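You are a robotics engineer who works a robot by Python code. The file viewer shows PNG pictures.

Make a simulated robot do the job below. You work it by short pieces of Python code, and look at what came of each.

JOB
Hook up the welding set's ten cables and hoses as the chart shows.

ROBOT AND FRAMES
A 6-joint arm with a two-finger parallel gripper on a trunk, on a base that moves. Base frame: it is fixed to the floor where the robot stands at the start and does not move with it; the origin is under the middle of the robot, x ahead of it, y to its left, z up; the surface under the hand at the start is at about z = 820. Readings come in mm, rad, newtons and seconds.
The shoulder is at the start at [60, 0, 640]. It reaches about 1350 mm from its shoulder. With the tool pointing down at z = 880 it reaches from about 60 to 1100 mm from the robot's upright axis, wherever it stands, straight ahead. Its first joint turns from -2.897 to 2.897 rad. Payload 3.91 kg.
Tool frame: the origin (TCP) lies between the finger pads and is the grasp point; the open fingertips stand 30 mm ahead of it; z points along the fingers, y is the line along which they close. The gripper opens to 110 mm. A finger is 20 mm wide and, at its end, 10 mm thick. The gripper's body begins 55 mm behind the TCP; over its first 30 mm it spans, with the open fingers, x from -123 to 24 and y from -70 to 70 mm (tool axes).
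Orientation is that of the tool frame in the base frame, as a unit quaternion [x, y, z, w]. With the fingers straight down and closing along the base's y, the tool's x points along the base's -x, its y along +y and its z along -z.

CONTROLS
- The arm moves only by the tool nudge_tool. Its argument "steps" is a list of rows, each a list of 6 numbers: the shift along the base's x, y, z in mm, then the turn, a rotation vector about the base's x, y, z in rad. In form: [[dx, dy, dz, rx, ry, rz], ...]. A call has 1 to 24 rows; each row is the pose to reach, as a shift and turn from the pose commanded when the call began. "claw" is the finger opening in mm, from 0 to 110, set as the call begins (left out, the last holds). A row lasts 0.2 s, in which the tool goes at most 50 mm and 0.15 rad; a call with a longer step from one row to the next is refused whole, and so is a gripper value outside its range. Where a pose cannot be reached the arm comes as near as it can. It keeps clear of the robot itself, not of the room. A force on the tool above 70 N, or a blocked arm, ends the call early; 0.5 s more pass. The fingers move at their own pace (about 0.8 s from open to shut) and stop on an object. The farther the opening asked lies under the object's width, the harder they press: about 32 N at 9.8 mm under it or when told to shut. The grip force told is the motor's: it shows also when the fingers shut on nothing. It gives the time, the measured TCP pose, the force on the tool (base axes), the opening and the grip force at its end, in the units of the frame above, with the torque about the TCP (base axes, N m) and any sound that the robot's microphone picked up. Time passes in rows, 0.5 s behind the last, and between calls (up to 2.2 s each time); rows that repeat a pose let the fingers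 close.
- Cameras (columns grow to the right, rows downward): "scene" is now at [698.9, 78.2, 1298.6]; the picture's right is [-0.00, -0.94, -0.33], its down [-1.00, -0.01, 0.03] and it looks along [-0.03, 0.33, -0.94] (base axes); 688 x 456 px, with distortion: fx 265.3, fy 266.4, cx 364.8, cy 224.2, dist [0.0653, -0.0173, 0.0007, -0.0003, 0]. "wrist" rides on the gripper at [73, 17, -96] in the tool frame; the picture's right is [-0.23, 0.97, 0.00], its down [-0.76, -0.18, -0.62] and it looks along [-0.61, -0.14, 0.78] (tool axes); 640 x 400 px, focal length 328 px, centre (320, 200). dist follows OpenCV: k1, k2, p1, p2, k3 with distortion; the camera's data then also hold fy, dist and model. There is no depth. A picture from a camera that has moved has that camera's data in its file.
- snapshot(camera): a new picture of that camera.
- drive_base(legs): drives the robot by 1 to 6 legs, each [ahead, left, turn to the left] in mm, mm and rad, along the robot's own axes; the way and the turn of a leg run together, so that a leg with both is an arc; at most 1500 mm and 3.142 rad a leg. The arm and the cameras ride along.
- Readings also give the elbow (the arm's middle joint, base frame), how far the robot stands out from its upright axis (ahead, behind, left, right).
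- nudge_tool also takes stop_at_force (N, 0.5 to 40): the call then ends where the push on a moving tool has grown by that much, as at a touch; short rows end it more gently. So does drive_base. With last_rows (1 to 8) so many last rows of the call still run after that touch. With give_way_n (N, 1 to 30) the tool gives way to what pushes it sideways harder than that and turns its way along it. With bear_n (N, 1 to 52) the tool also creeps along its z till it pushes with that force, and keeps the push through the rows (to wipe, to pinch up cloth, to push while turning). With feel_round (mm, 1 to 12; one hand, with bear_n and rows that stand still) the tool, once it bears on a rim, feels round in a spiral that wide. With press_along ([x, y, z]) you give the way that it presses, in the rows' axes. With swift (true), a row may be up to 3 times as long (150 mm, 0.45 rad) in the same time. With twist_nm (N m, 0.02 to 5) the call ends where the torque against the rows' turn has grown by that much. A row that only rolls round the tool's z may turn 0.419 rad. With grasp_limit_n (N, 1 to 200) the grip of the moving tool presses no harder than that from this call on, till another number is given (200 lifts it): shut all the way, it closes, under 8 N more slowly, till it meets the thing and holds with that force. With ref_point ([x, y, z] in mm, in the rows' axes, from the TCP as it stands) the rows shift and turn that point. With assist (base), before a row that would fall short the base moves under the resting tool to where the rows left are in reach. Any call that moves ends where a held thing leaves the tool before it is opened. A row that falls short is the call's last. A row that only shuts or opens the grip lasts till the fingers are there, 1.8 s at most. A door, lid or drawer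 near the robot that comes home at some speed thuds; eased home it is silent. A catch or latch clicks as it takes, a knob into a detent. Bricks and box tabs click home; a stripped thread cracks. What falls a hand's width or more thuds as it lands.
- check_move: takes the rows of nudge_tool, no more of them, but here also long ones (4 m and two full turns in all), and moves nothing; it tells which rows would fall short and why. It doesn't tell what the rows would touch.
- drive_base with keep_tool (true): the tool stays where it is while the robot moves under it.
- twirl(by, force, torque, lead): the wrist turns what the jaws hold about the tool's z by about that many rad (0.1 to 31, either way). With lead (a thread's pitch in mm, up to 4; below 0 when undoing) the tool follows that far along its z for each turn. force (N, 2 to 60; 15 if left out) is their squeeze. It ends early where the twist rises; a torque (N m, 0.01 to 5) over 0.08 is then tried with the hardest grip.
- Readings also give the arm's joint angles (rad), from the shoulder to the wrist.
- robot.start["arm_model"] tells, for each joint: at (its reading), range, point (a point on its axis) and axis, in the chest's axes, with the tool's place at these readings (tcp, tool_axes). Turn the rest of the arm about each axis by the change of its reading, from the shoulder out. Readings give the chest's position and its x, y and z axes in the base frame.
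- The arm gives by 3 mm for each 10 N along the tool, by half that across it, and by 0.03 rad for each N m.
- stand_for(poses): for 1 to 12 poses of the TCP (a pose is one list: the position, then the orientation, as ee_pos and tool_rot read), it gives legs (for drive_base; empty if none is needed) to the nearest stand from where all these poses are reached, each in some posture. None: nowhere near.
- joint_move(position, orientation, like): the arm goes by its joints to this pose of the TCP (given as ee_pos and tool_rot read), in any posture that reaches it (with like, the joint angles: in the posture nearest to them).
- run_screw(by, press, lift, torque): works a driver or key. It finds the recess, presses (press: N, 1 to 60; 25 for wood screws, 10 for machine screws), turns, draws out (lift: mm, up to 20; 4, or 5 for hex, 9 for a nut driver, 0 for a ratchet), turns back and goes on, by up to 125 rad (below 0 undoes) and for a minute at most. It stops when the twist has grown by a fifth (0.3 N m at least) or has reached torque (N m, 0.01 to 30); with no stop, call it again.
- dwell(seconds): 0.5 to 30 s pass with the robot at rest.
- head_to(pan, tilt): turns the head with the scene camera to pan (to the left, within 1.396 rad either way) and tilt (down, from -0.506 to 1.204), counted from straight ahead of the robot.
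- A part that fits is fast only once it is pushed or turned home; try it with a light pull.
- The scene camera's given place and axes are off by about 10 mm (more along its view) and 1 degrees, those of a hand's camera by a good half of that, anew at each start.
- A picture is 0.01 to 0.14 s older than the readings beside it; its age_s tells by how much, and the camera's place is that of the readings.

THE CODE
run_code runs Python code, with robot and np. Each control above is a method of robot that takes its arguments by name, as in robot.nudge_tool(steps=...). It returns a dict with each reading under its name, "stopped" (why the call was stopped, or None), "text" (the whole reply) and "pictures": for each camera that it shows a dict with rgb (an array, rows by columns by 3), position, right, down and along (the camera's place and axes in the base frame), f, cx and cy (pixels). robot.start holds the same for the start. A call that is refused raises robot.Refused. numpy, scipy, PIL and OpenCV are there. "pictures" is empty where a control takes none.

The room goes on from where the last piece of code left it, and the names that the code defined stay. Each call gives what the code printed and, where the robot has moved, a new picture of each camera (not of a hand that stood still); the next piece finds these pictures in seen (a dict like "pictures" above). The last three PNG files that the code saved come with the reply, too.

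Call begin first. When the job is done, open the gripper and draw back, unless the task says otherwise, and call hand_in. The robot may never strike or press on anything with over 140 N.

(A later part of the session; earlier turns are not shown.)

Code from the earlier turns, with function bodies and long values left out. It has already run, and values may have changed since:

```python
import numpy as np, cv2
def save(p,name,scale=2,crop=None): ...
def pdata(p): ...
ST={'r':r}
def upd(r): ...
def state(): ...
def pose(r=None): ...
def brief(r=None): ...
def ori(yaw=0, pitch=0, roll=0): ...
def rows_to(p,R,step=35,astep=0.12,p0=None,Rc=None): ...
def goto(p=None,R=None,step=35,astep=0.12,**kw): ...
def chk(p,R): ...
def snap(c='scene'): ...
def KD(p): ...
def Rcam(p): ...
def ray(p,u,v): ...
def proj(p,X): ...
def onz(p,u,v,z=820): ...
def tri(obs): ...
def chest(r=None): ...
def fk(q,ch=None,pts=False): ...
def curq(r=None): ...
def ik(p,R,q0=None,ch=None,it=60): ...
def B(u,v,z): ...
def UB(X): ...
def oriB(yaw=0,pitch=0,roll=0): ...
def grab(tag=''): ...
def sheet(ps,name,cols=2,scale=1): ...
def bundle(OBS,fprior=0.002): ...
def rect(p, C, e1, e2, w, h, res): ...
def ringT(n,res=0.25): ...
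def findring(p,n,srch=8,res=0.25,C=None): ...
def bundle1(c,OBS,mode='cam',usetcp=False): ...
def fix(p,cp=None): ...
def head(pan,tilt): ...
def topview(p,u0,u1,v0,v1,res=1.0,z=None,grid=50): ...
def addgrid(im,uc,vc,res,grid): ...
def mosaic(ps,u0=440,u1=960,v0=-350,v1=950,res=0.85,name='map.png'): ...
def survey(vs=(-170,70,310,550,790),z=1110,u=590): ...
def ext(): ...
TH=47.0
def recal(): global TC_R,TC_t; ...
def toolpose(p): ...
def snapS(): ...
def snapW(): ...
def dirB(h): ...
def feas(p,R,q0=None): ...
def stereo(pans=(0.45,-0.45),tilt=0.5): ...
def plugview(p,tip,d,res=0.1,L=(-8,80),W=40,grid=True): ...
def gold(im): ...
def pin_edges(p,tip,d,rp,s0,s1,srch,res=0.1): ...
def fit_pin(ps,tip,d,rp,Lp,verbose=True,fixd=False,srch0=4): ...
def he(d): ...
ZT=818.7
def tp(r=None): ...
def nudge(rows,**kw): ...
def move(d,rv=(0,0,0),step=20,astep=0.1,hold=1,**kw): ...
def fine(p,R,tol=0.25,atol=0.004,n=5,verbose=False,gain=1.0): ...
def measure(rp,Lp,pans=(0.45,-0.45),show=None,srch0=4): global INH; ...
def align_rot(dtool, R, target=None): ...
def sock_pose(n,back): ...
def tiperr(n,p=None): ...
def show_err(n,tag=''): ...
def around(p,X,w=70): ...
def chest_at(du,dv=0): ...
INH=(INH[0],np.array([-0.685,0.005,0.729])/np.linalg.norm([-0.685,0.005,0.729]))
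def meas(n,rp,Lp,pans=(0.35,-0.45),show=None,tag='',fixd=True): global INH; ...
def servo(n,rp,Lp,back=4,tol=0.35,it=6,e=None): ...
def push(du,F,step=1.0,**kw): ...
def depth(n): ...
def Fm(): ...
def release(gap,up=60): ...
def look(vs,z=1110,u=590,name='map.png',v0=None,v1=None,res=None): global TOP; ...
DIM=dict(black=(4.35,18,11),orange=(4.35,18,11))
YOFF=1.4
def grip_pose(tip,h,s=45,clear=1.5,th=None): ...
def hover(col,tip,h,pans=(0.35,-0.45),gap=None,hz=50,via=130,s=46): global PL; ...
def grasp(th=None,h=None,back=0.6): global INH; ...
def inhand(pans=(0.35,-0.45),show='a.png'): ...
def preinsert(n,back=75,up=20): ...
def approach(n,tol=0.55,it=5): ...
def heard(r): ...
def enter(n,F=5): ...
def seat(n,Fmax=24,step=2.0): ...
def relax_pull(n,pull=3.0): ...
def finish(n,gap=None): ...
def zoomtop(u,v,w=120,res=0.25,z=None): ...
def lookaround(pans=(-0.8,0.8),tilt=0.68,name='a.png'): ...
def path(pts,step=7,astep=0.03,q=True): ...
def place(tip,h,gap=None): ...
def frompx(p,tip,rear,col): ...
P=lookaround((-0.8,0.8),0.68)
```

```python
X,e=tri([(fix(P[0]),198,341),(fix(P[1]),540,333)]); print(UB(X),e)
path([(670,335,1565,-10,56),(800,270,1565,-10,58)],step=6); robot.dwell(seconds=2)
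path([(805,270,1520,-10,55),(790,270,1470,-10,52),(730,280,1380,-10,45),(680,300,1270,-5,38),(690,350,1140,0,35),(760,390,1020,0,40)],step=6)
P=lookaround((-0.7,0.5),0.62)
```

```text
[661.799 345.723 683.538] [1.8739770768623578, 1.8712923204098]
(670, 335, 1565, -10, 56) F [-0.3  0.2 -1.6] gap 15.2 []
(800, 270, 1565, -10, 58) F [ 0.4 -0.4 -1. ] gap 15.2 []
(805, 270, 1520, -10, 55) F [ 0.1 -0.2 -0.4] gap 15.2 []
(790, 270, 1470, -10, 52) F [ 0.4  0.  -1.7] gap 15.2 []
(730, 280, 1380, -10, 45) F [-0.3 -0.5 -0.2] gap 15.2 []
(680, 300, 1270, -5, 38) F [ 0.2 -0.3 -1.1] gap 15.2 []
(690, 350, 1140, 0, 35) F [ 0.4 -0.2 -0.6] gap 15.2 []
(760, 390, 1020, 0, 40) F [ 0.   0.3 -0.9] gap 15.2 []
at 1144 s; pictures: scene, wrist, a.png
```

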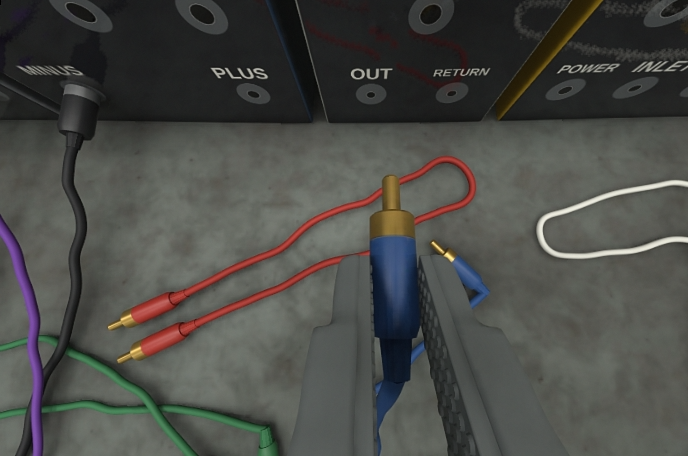

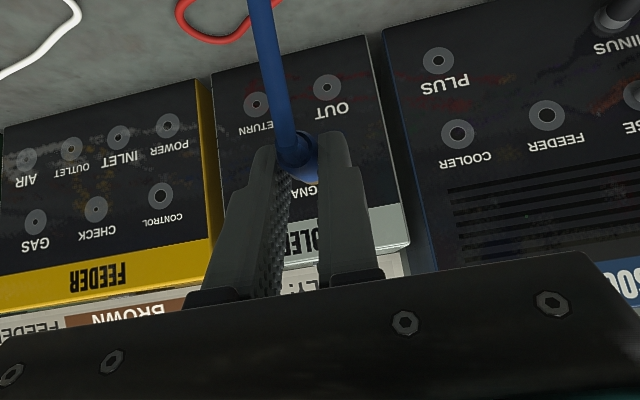

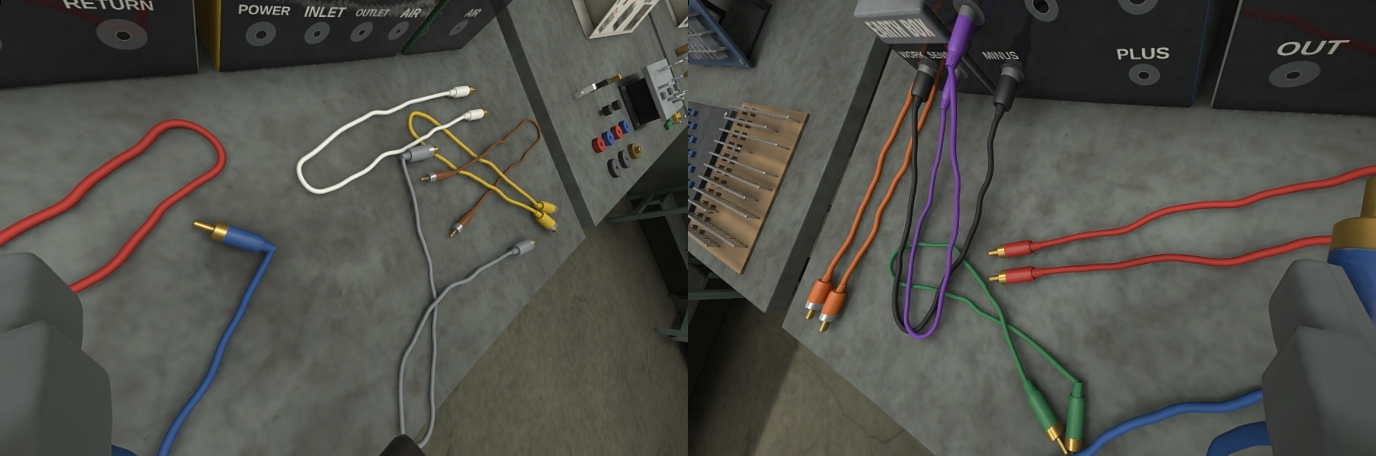

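```python
def plugin(n,back=85,up=20,tol=0.45,maxdev=4.0):
    global INH
    preinsert(n,back,up); d0=INH[1].copy(); f=inhand()
    if f is None: raise RuntimeError('fit')
    dev=np.degrees(np.arccos(np.clip(d0@INH[1],-1,1))); print('dir dev',dev.round(1))
    if dev>maxdev: raise RuntimeError('plug direction changed')
    dm=d0*0.4+INH[1]*0.6; INH=(INH[0],dm/np.linalg.norm(dm))
    e=approach(n,tol=tol,it=6)
    if np.hypot(e[1],e[2])>1.0: raise RuntimeError('not aligned')
    return finish(n)
plugin('OUT',back=60)
```

```text
feasible True [ 0.24 -0.12  2.15  0.51  0.34 -0.64]
pos [749.9, 517.8, 913.0] rot [-0.07, 0.915, 0.032, 0.395] F [0.3, 0.6, 0.0] M [0.0, 0.0, -0.02] gap 15.2 gf 31.6 stop None q [0.234, -0.138, 0.0, 2.126, 0.445, 0.382, -0.565] {}
pin tip [880.05 393.78 890.69] head -0.4 elev 0.1 res 0.04 w [6.72, 6.76, 6.64] n [16, 16, 16]
in hand [-24.24   0.54  57.31] [-0.681 -0.003  0.733]
dir dev 0.2
 OUT tip-sock [-13.64   0.13   0.21] ang 0.1 -0.1 inhand [-24.5   0.5  57.2] F [ 0.2 -0.3  0. ]
 OUT tip-sock [-3.99  0.71 -0.83] ang 0.1 -0.1 inhand [-24.3   0.5  57.2] F [-0.2  0.1 -0.4]
 OUT tip-sock [-4.1   0.41  0.67] ang 0.2 -0.1 inhand [-24.3  -0.   57.2] F [-1.1 -0.1 -0.3]
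 OUT tip-sock [-4.07  0.05 -0.77] ang 0.2 -0.1 inhand [-24.4   0.   57.3] F [0.6 0.5 0.3]
 OUT tip-sock [-3.22  0.48  0.34] ang 0.1 -0.1 inhand [-24.5   0.6  57.4] F [-0.1 -0.2 -0.6]
 OUT tip-sock [-3.51 -0.81 -0.08] ang 0.2 -0.1 inhand [-24.3   0.1  57.3] F [ 0.2 -0.2 -0.4]
 OUT tip-sock [-2.37  0.81  0.06] ang 0.2 -0.1 inhand [-24.7   0.1  57.6] F [-0.2 -0.2 -1. ]
enter: depth [4.9 0.2 0.2] F [-2.5 -0.8  0.4] []
seat 7.7/4N 8.6/4N 10.4/6N 11.3/10N 12.2/12N 15.2/10N['heard: snap'] 16.4/9N 16.6/16N lat [0.2 0.2] F [-15.8  -1.1   2.9]
pull [ 3.3 -2.3  2. ] depth before/after 16.6 16.6
done {'MINUS': 'black', 'WORK': 'black', 'eSENSE': 'purple', 'sSENSE': 'purple', 'OUT': 'blue'}
at 1208 s; pictures: scene, wrist, a.png
```

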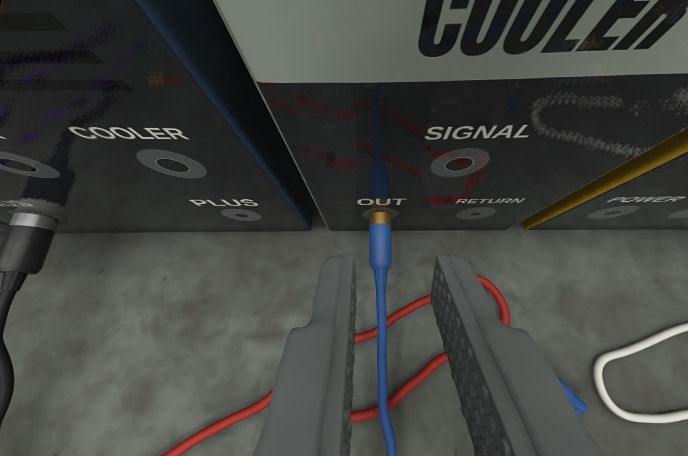

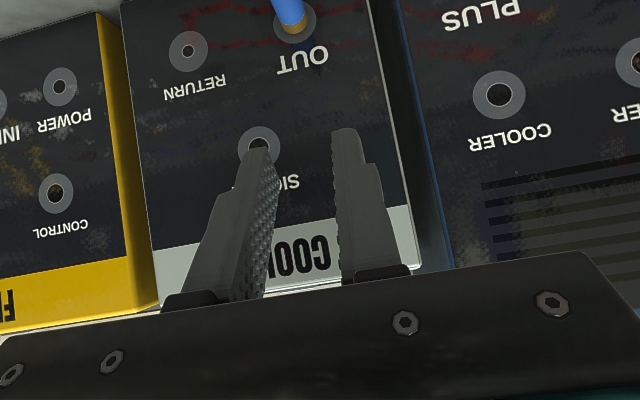

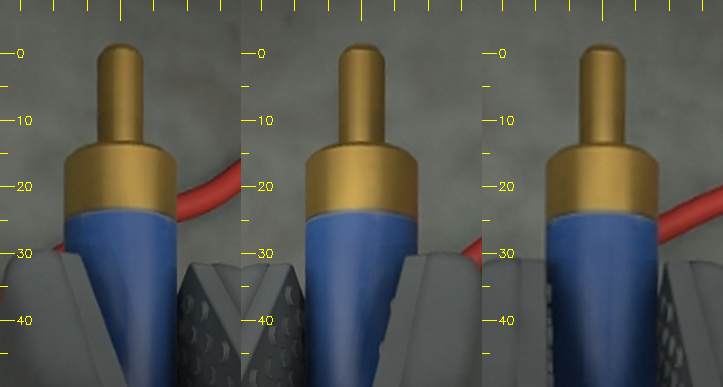

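```python
look([340],v0=60,v1=640)
```

```text
at 1213 s; pictures: scene, wrist, map.png
```

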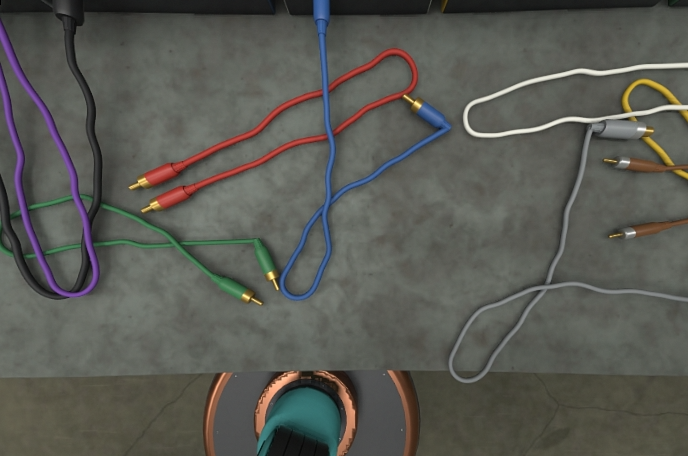

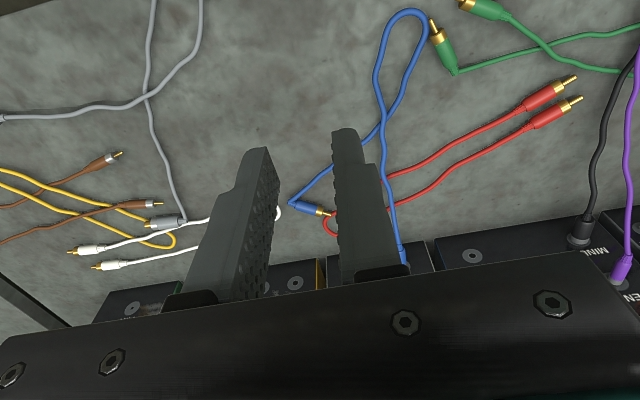

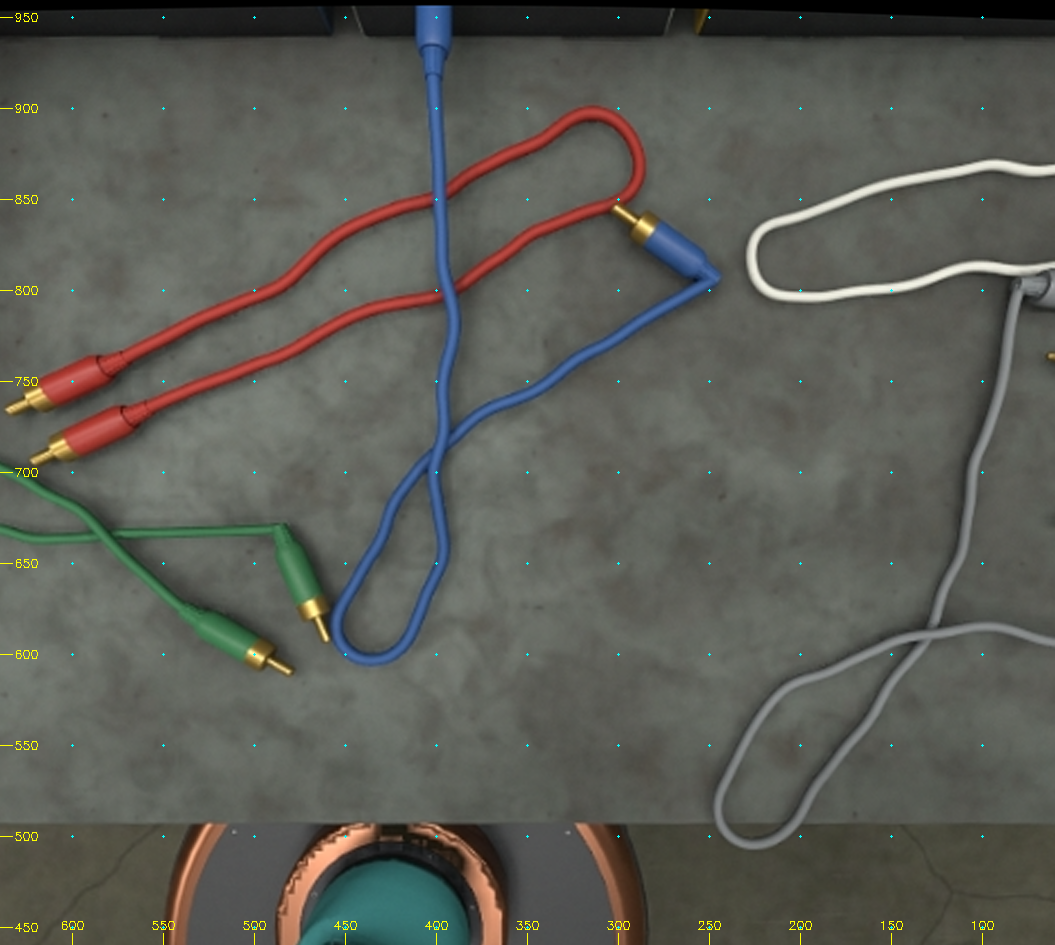

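```python
goto(B(740,240,1030),oriB(56,TH))
hover('blue',(846,301),56,s=42,via=110,hz=45)
```

```text
feasible True [ 0.62  0.18  1.9   0.88  1.24 -1.97] True [ 0.62  0.12  1.77  0.84  1.37 -1.81]
pin tip [848.76 308.53 825.58] head 56.1 elev -6.5 res 0.04 w [7.18, 6.79] n [8, 4]
at 1224 s; pictures: scene, wrist, a.png
```

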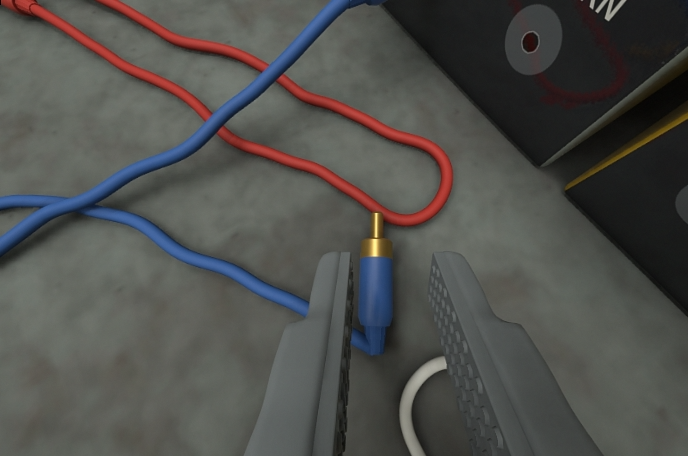

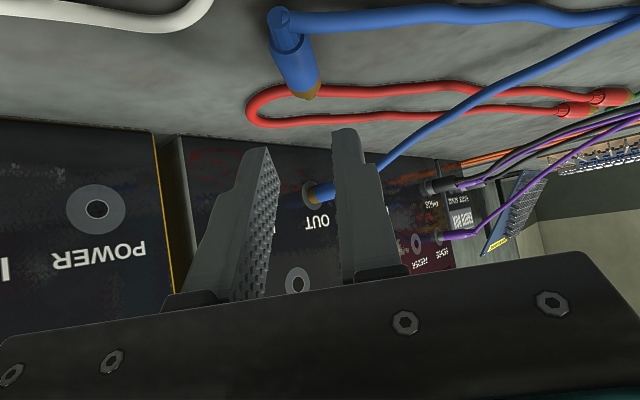

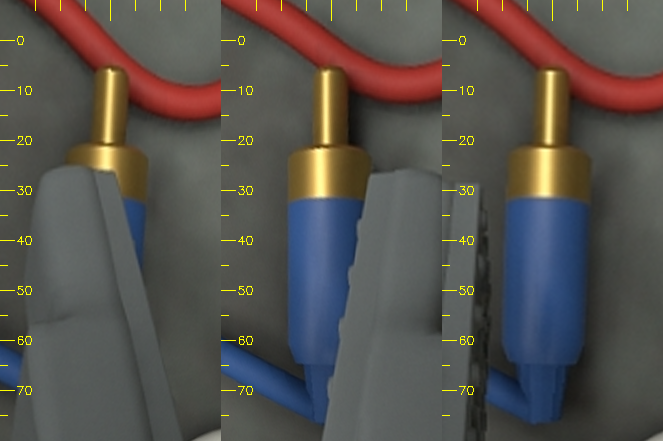

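```python
def gold(im):
    f=im.astype(np.float32); return 1.5*(np.minimum(f[...,0],f[...,1])-f[...,2])/(f.sum(2)+60)
f=fit_pin(ST['ps'],B(846,302,ZT+8.5),dirB(56),3.3,16)
assert np.linalg.norm(UB(f[0])[:2]-[846,302])<3.5
PL.update(tip=f[0],d=f[1])
grasp(h=56)
move(B(-5,-5,30),step=6); move(B(-15,-15,40),step=8)
plugin('INLET',back=60,up=20,tol=0.6)
```

```text
pin tip [845.31 303.02 827.29] head 53.6 elev -1.4 res 0.04 w [6.89, 6.92, 7.08] n [15, 18, 14]
STOPPED: stopped in row 15: the force on the tool changed by as much as was asked; the commanded pose now lies on the row's line, as far along as the tool got
touch dz 1.6 lateral -1.0 F [-0.4, -1.3, 1.1]
gap 15.4 gf 31.5 F [0.1, 1.0, 0.4]
expected in hand [-21.2   1.4  54.6] [-0.682  0.     0.731]
feasible True [ 0.63  0.05  1.98  0.88  0.58 -1.24]
pos [790.8, 287.6, 908.1] rot [-0.07, 0.914, 0.031, 0.397] F [0.5, -0.8, -0.3] M [-0.02, -0.03, 0.03] gap 15.5 gf 31.9 stop None q [0.632, 0.033, 0.0, 1.955, 0.841, 0.607, -1.194] {}
pin tip [879.91 160.19 888.67] head 0.2 elev 0.7 res 0.08 w [6.73, 6.74, 6.7] n [18, 18, 18]
in hand [-20.92   1.17  53.42] [-0.69   0.008  0.723]
dir dev 0.8
 INLET tip-sock [-14.22  -0.98  -0.64] ang 0.1 -0.1 inhand [-21.4   0.6  53.7] F [-0.1 -0.6 -0.8]
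 INLET tip-sock [-5.09  0.42  0.57] ang 0.1 -0.1 inhand [-21.1   0.6  53.2] F [0.7 0.7 0. ]
 INLET tip-sock [-5.05  0.37  0.56] ang 0.1 -0.1 inhand [-21.    0.5  53.3] F [-1.3  0.6 -0.2]
 INLET tip-sock [-5.05  0.37  0.56] ang 0.2 -0.1 inhand [-21.1   0.5  53.2] F [-0.2  0.2 -0.2]
 INLET tip-sock [-5.16 -0.51 -0.15] ang 0.2 -0.1 inhand [-21.    0.5  53.2] F [0.6 0.  0.7]
STOPPED: stopped in row 14: the force on the tool changed by as much as was asked; the commanded pose now lies on the row's line, as far along as the tool got
enter: depth [4.8 0.2 0.2] F [-0.3  0.8  2.4] []
seat 5.3/4N 7.5/4N 9.2/5N 10.5/8N 10.9/10N 11.8/14N 15.7/10N['heard: snap'] 16.0/14N lat [0.1 0.2] F [-14.    1.3   3. ]
pull [3.1 2.3 1.5] depth before/after 16.0 15.9
done {'MINUS': 'black', 'WORK': 'black', 'eSENSE': 'purple', 'sSENSE': 'purple', 'OUT': 'blue', 'INLET': 'blue'}
at 1294 s; pictures: scene, wrist, a.png
```

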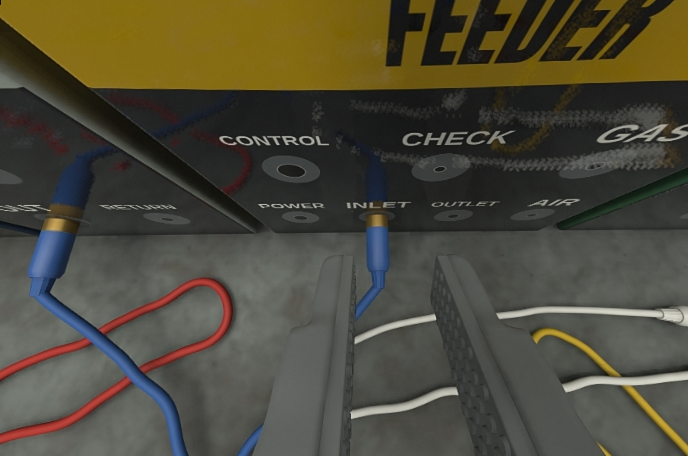

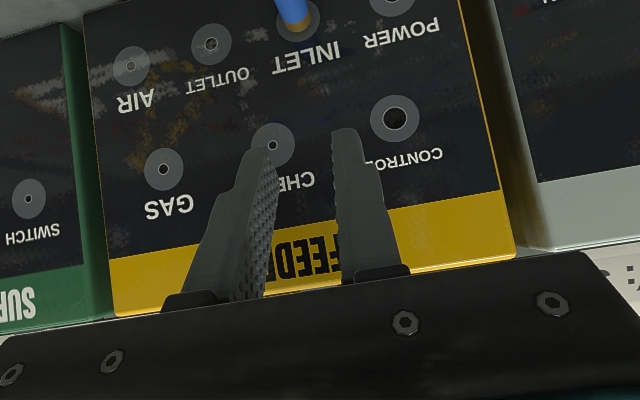

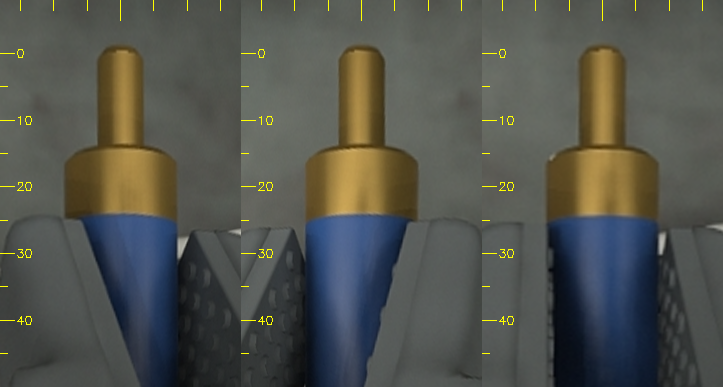

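```python
look([230,520],v0=0,v1=760)
```

```text
at 1303 s; pictures: scene, wrist, map.png
```

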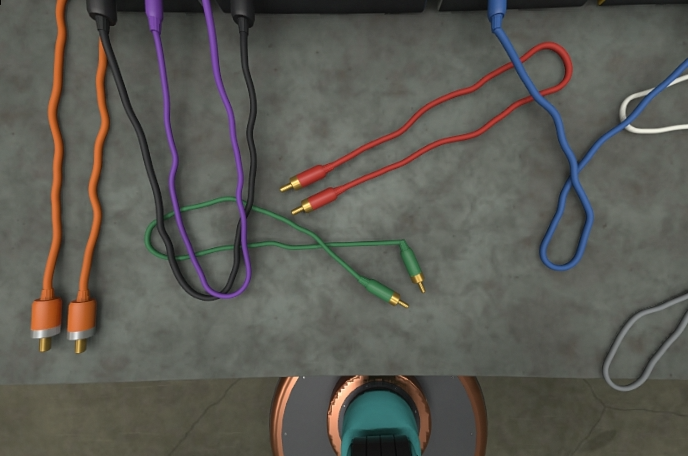

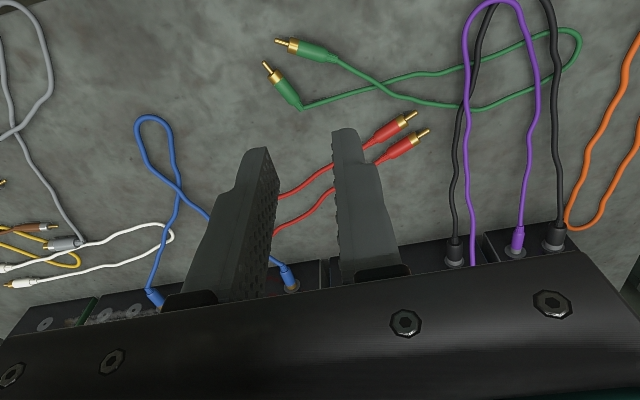

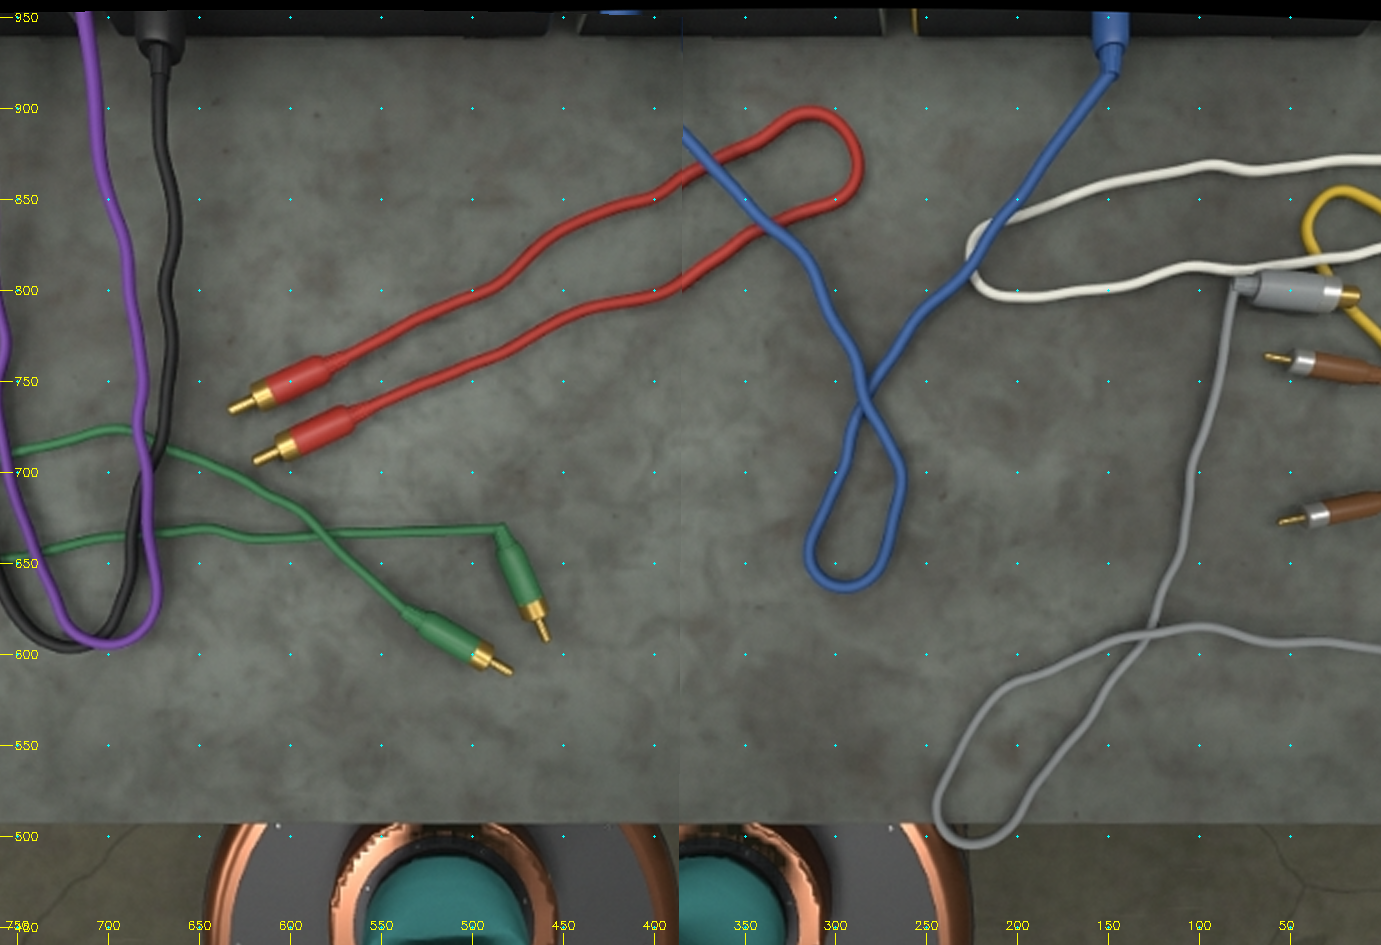

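```python
goto(B(700,560,1050),oriB(60,30)); goto(B(740,580,1030),oriB(116,TH))
hover('red',(734,634),116,s=43,via=110,hz=45,gap=25)
```

```text
feasible True [ 0.1   0.15  1.94  0.68  1.56 -2.3 ] True [ 0.1   0.08  1.8   0.69  1.71 -2.17]
pin tip [733.5  632.57 827.3 ] head 114.7 elev 1.6 res 0.1 w [6.8, 6.7, 6.71] n [15, 19, 20]
at 1315 s; pictures: scene, wrist, a.png
```

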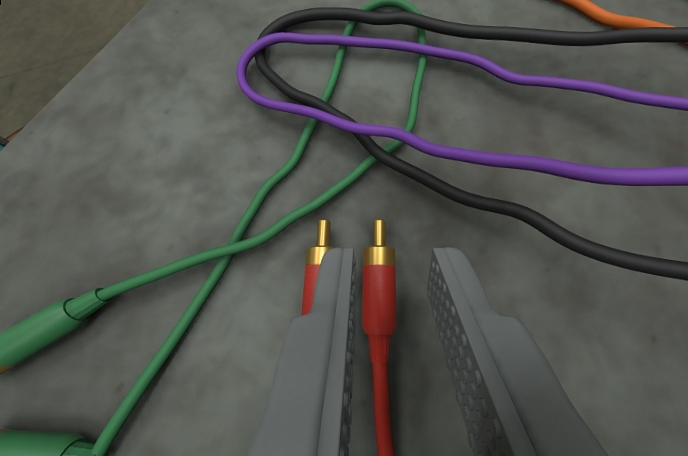

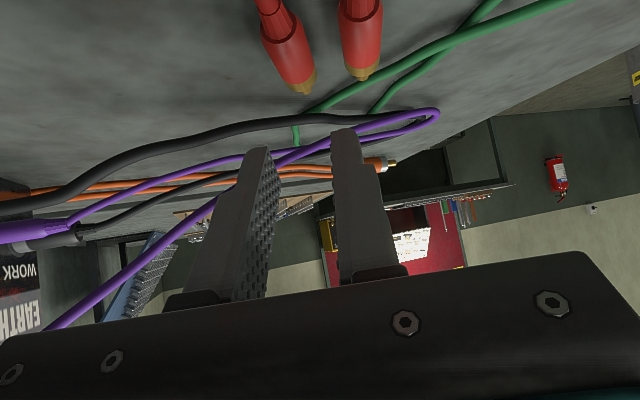

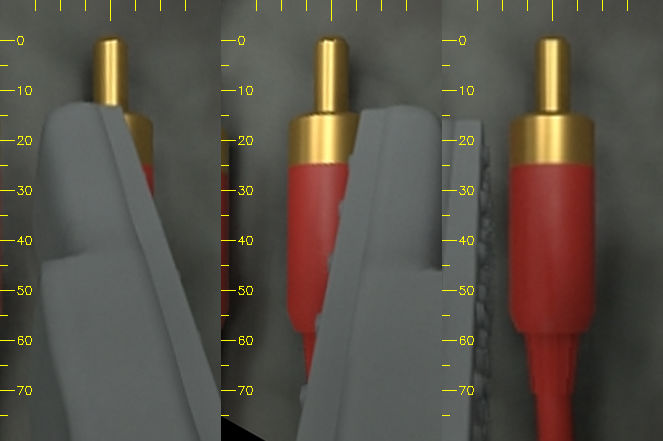

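```python
PL['tip']=PL['tip']+dirB(115-90)*2.2
grasp(h=115)
move([0,0,30],step=6)
path([(770,570,960,110,42),(790,550,1080,80,32),(790,540,1180,45,25)],step=7)
P=lookaround((-0.7,0.7),0.65)
```

```text
STOPPED: stopped in row 15: the force on the tool changed by as much as was asked; the commanded pose now lies on the row's line, as far along as the tool got
touch dz 1.8 lateral -1.7 F [-0.6, 0.3, 0.0]
gap 15.2 gf 32.2 F [0.1, 0.5, 0.6]
expected in hand [-23.8   1.4  56.2] [-0.682  0.     0.731]
(770, 570, 960, 110, 42) F [ 0.1 -0.5  0. ] gap 15.2 []
(790, 550, 1080, 80, 32) F [ 0.1 -0.5 -0.4] gap 15.2 []
(790, 540, 1180, 45, 25) F [-0.2 -0.4 -1.3] gap 15.2 []
at 1344 s; pictures: scene, wrist, a.png
```

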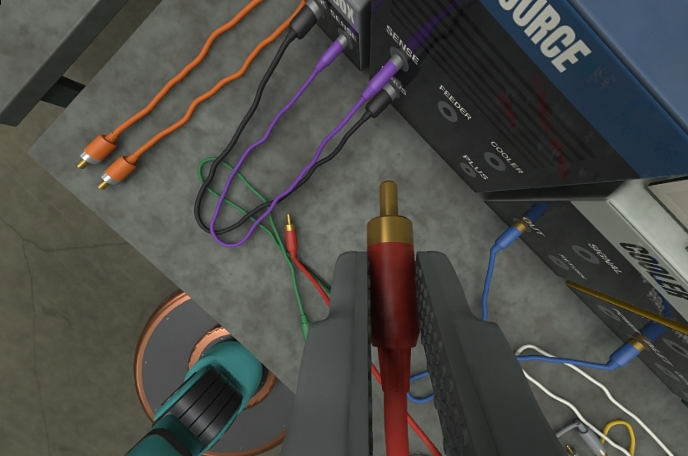

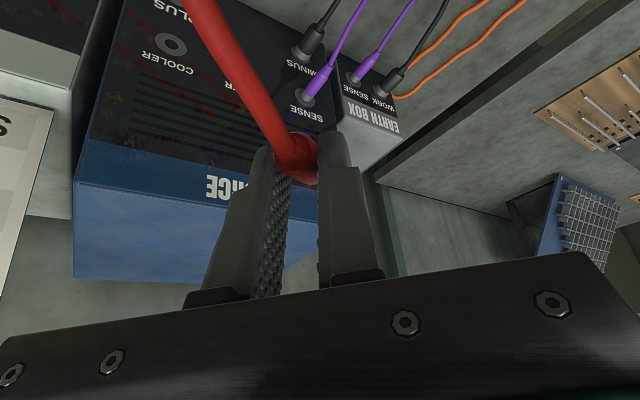

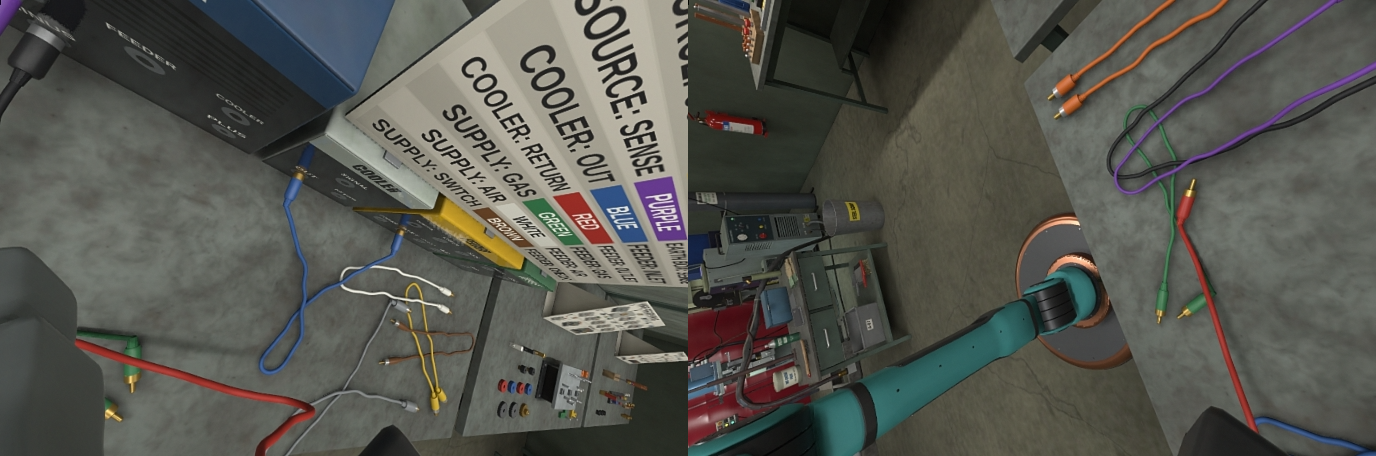

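```python
path([(760,570,1320,15,30),(750,580,1440,0,42),(760,560,1530,0,52),(860,470,1530,0,56)],step=7); robot.dwell(seconds=2)
path([(865,465,1480,0,55),(850,450,1430,0,52),(800,400,1340,0,47),(760,320,1230,0,42),(750,230,1110,0,40),(770,140,1010,0,42)],step=6)
P=lookaround((-0.6,0.8),0.62)
```

```text
(760, 570, 1320, 15, 30) F [ 0.8 -0.1 -0.1] gap 15.2 []
(750, 580, 1440, 0, 42) F [-0.4 -0.3 -0.8] gap 15.2 []
(760, 560, 1530, 0, 52) F [-0.3  0.4 -1.9] gap 15.2 []
(860, 470, 1530, 0, 56) F [-0.  -0.1 -1. ] gap 15.2 []
(865, 465, 1480, 0, 55) F [ 1.1 -0.2 -0.8] gap 15.2 []
(850, 450, 1430, 0, 52) F [-0.1 -0.5 -1.3] gap 15.2 []
(800, 400, 1340, 0, 47) F [-0.3 -1.4 -0.4] gap 15.2 []
(760, 320, 1230, 0, 42) F [-0.   0.6 -0.1] gap 15.2 []
(750, 230, 1110, 0, 40) F [-0.1 -0.5 -0.9] gap 15.2 []
(770, 140, 1010, 0, 42) F [-0.  -0.1  0.1] gap 15.2 []
at 1399 s; pictures: scene, wrist, a.png
```

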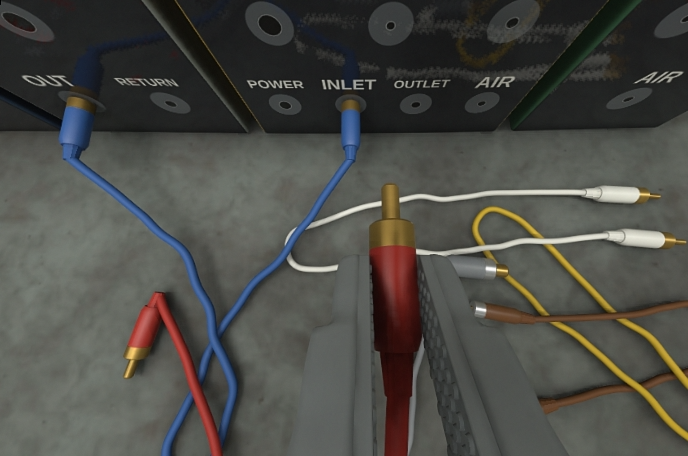

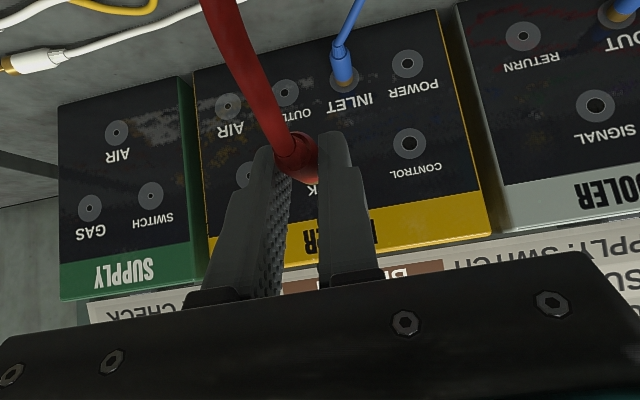

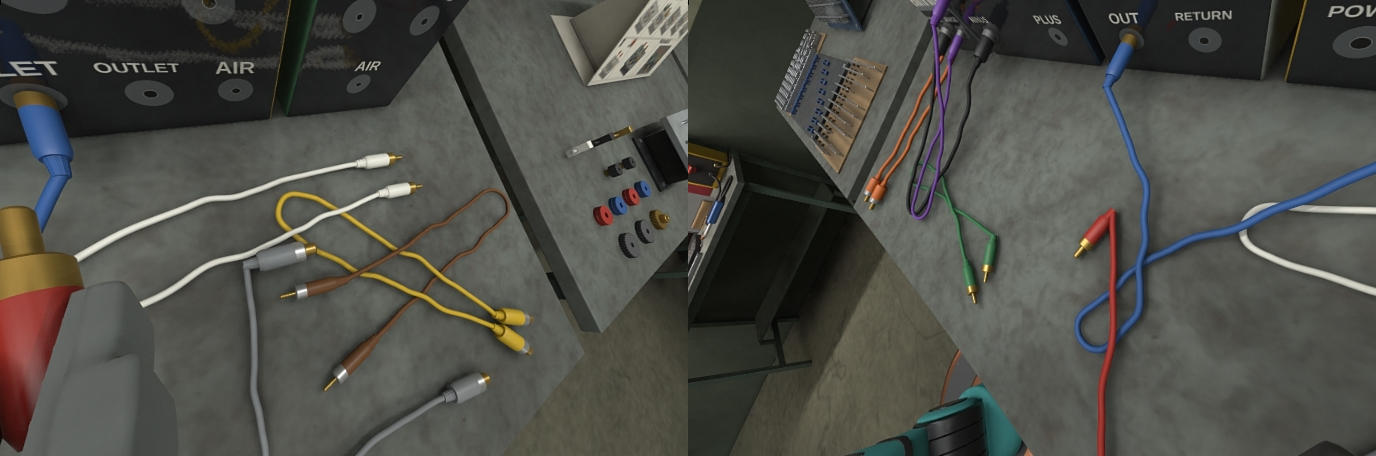

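```python
if plugin('OUTLET',back=55,up=20,tol=0.6): look([100,380],v0=-150,v1=620)
```

```text
feasible True [ 0.7   0.11  1.9   0.89  0.64 -1.3 ]
pos [804.8, 230.7, 908.3] rot [-0.07, 0.915, 0.034, 0.397] F [0.0, 0.4, 0.0] M [-0.03, 0.0, 0.02] gap 15.2 gf 32.5 stop None q [0.705, 0.098, 0.0, 1.88, 0.862, 0.667, -1.251] {}
pin tip [885.91 101.36 887.77] head -0.3 elev -1.0 res 0.04 w [6.7, 6.74, 6.67] n [16, 17, 17]
in hand [-21.91   0.3   54.45] [-0.67  -0.003  0.743]
dir dev 1.0
 OUTLET tip-sock [-13.03  -0.07   0.71] ang 0.3 0.3 inhand [-22.3   0.3  54.8] F [ 0.2 -0.2 -2. ]
 OUTLET tip-sock [-3.64 -0.43  0.11] ang 0.2 0.3 inhand [-21.5   0.9  55. ] F [-0.7 -1.  -0.3]
enter: depth [ 4.9  0.2 -0.6] F [-3.   0.2  1.7] []
seat 5.9/6N 8.8/3N 9.6/4N 10.6/7N 11.7/11N 14.3/10N 16.0/11N['heard: snap'] 16.3/16N lat [ 0.2 -0.7] F [-15.8   2.4  -2.7]
pull [ 3.4  2.4 -3. ] depth before/after 16.3 16.3
done {'MINUS': 'black', 'WORK': 'black', 'eSENSE': 'purple', 'sSENSE': 'purple', 'OUT': 'blue', 'INLET': 'blue', 'OUTLET': 'red'}
at 1450 s; pictures: scene, wrist, a.png, map.png
```

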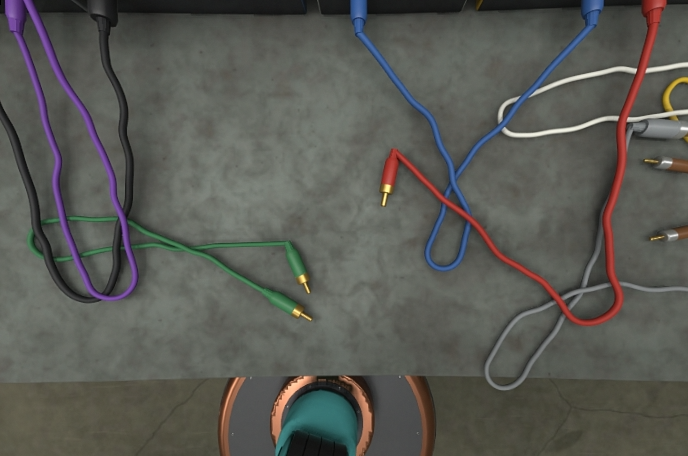

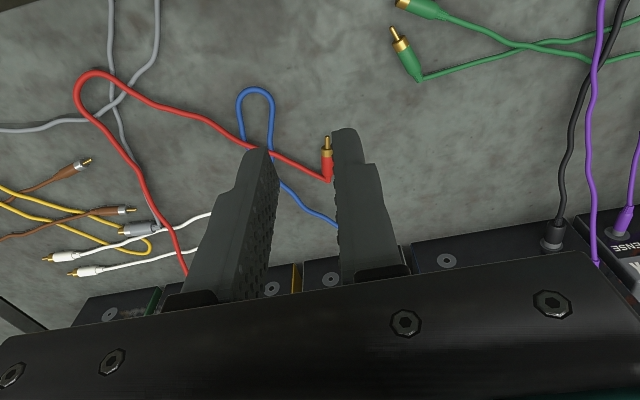

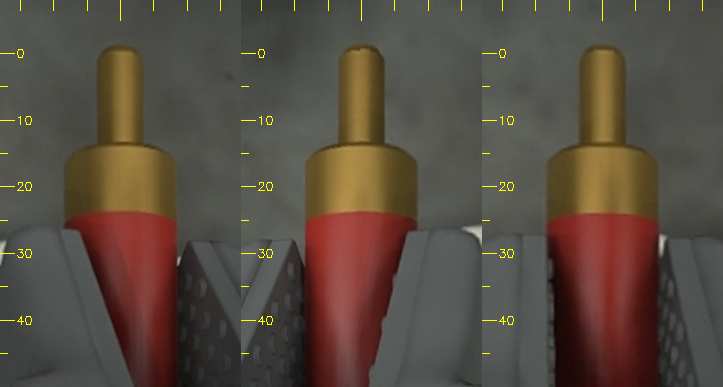

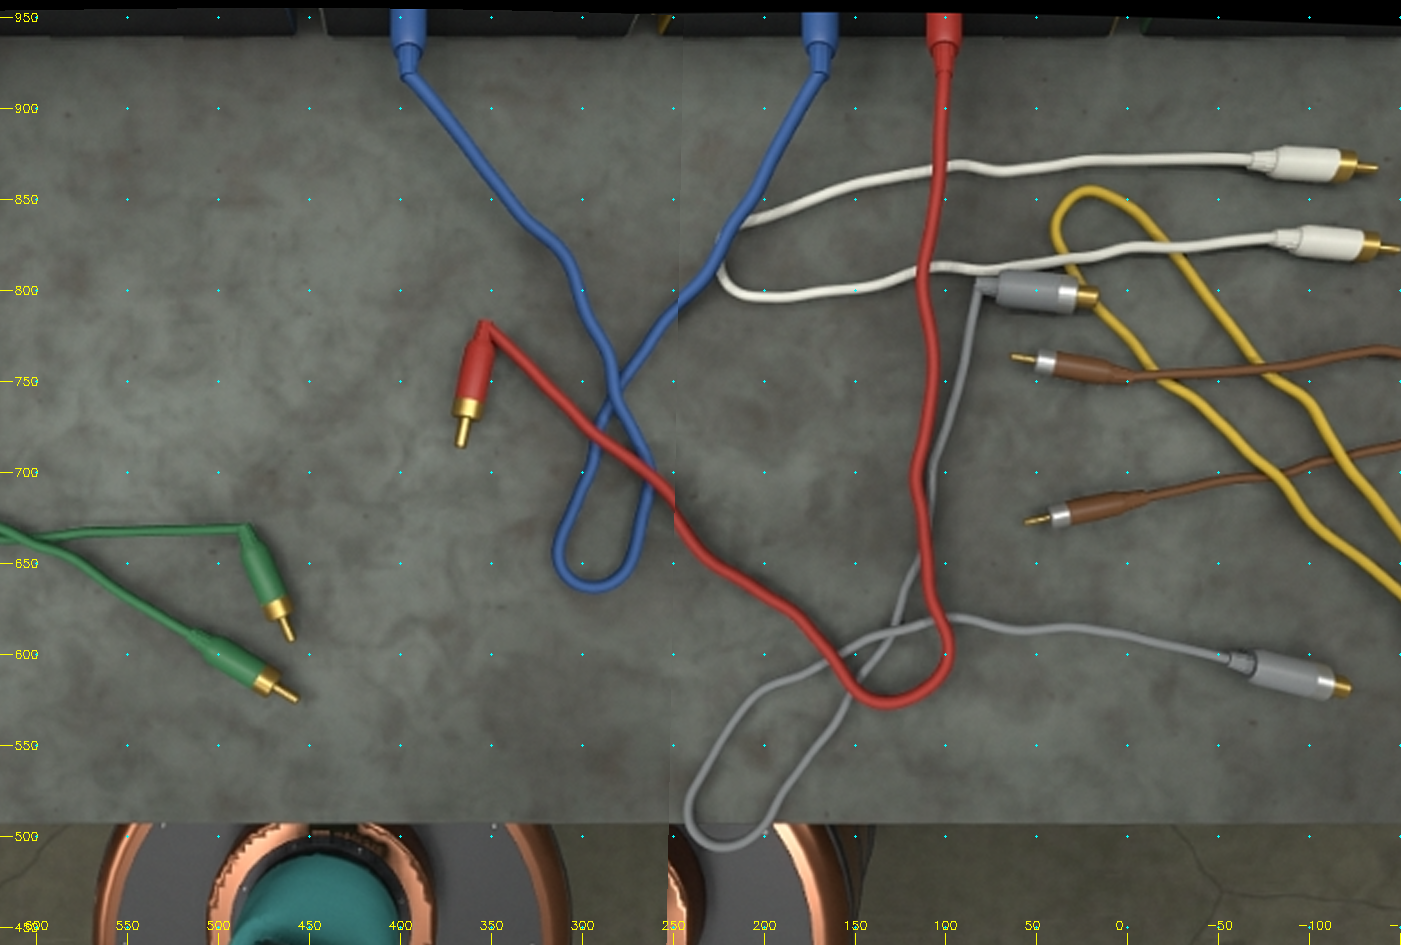

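```python
def vpose(tip,h,s,flip=False,clear=0):
    R=oriB(h+(180 if flip else 0),0); p=B(tip[0],tip[1],ZT+30+clear)-s*dirB(h)
    return p-R.apply([0,YOFF,0]),R
def vhover(col,tip,h,s=40,flip=False,gap=None,hz=50):
    global PL
    rp,Lp,rb=DIM[col]; p,R=vpose(tip,h,s,flip); print(feas(p,R))
    head(0,0.5); goto(p+[0,0,150],R,claw=gap or 2*rb+10); goto(p+[0,0,hz],R,step=20)
    PL=dict(col=col,tip=B(tip[0],tip[1],ZT+rb),d=dirB(h),s=s,flip=flip)
    ps=snapS(); save(plugview(ps,PL['tip'],PL['d'],0.2,W=60),'a.png',1)
def vgrasp():
    p,R=vpose(UB(PL['tip']),he(PL['d'])[0],PL['s'],PL['flip'])
    fine(p+[0,0,27],R,tol=0.8,atol=0.01,n=2); x,_=toolpose(snapS())
    r=move([0,0,p[2]-4-x[2]],step=2,hold=0,stop_at_force=3); x,_=toolpose(snapS()); print('touch dz',(x[2]-p[2]).round(1))
    if x[2]-p[2]>5: raise RuntimeError('touched early')
    move([0,0,1.0],hold=0); r=nudge([[0]*6]*6,claw=0); print('gap',r['finger_gap'])
def vplace(tip,h,lift=25,gap=None,via=None):
    move([0,0,lift],step=6)
    for t,hh in (via or [])+[(tip,h)]:
        p,R=vpose(t,hh,PL['s'],PL['flip']); ok,q=feas(p+[0,0,lift],R)
        if not ok: print(q); raise RuntimeError('reach')
        goto(p+[0,0,lift],R,step=6,astep=0.06)
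    x,_=toolpose(snapS()); r=move([0,0,p[2]-3-x[2]],step=2,hold=0,stop_at_force=3); x,_=toolpose(snapS()); print('place dz',(x[2]-p[2]).round(1))
    move([0,0,0.8],hold=0); nudge([[0]*6]*5,claw=gap or 2*DIM[PL['col']][2]+10); move([0,0,25],step=6,hold=0); move([0,0,100],step=20)
vhover('red',(714,367),170,s=38,flip=True)
```

```text
(True, array([ 0.261,  0.012,  1.977, -0.001,  1.154, -0.075]))
at 1455 s; pictures: scene, wrist, a.png
```

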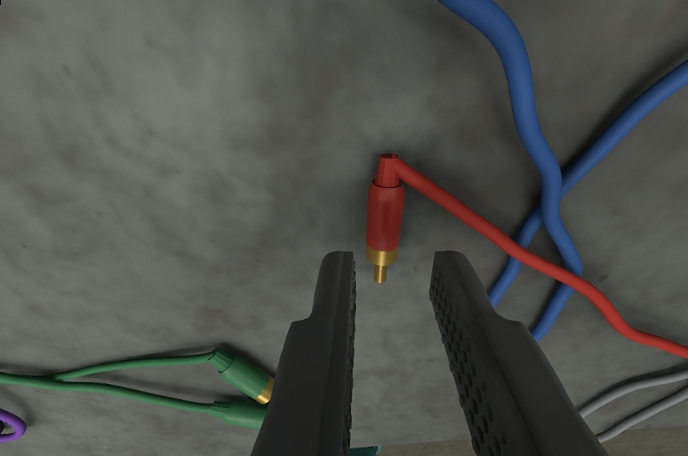

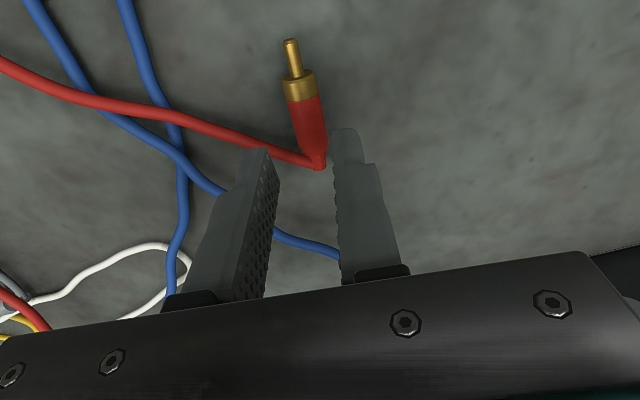

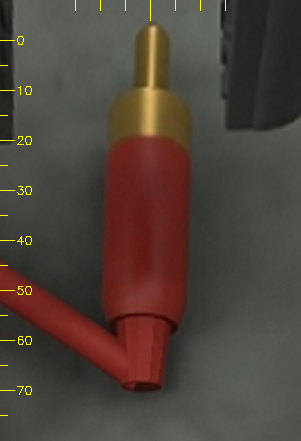

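```python
PL['s']=36
vgrasp()
vplace((762,437),55,via=[((740,420),110)])
goto(B(690,400,1050),oriB(0,10)); p=snapS()
```

```text
STOPPED: stopped in row 16: the force on the tool changed by as much as was asked; the commanded pose now lies on the row's line, as far along as the tool got
touch dz 1.3
gap 15.7
STOPPED: stopped in row 14: the force on the tool changed by as much as was asked; the commanded pose now lies on the row's line, as far along as the tool got
place dz 2.0
at 1484 s; pictures: scene, wrist
```

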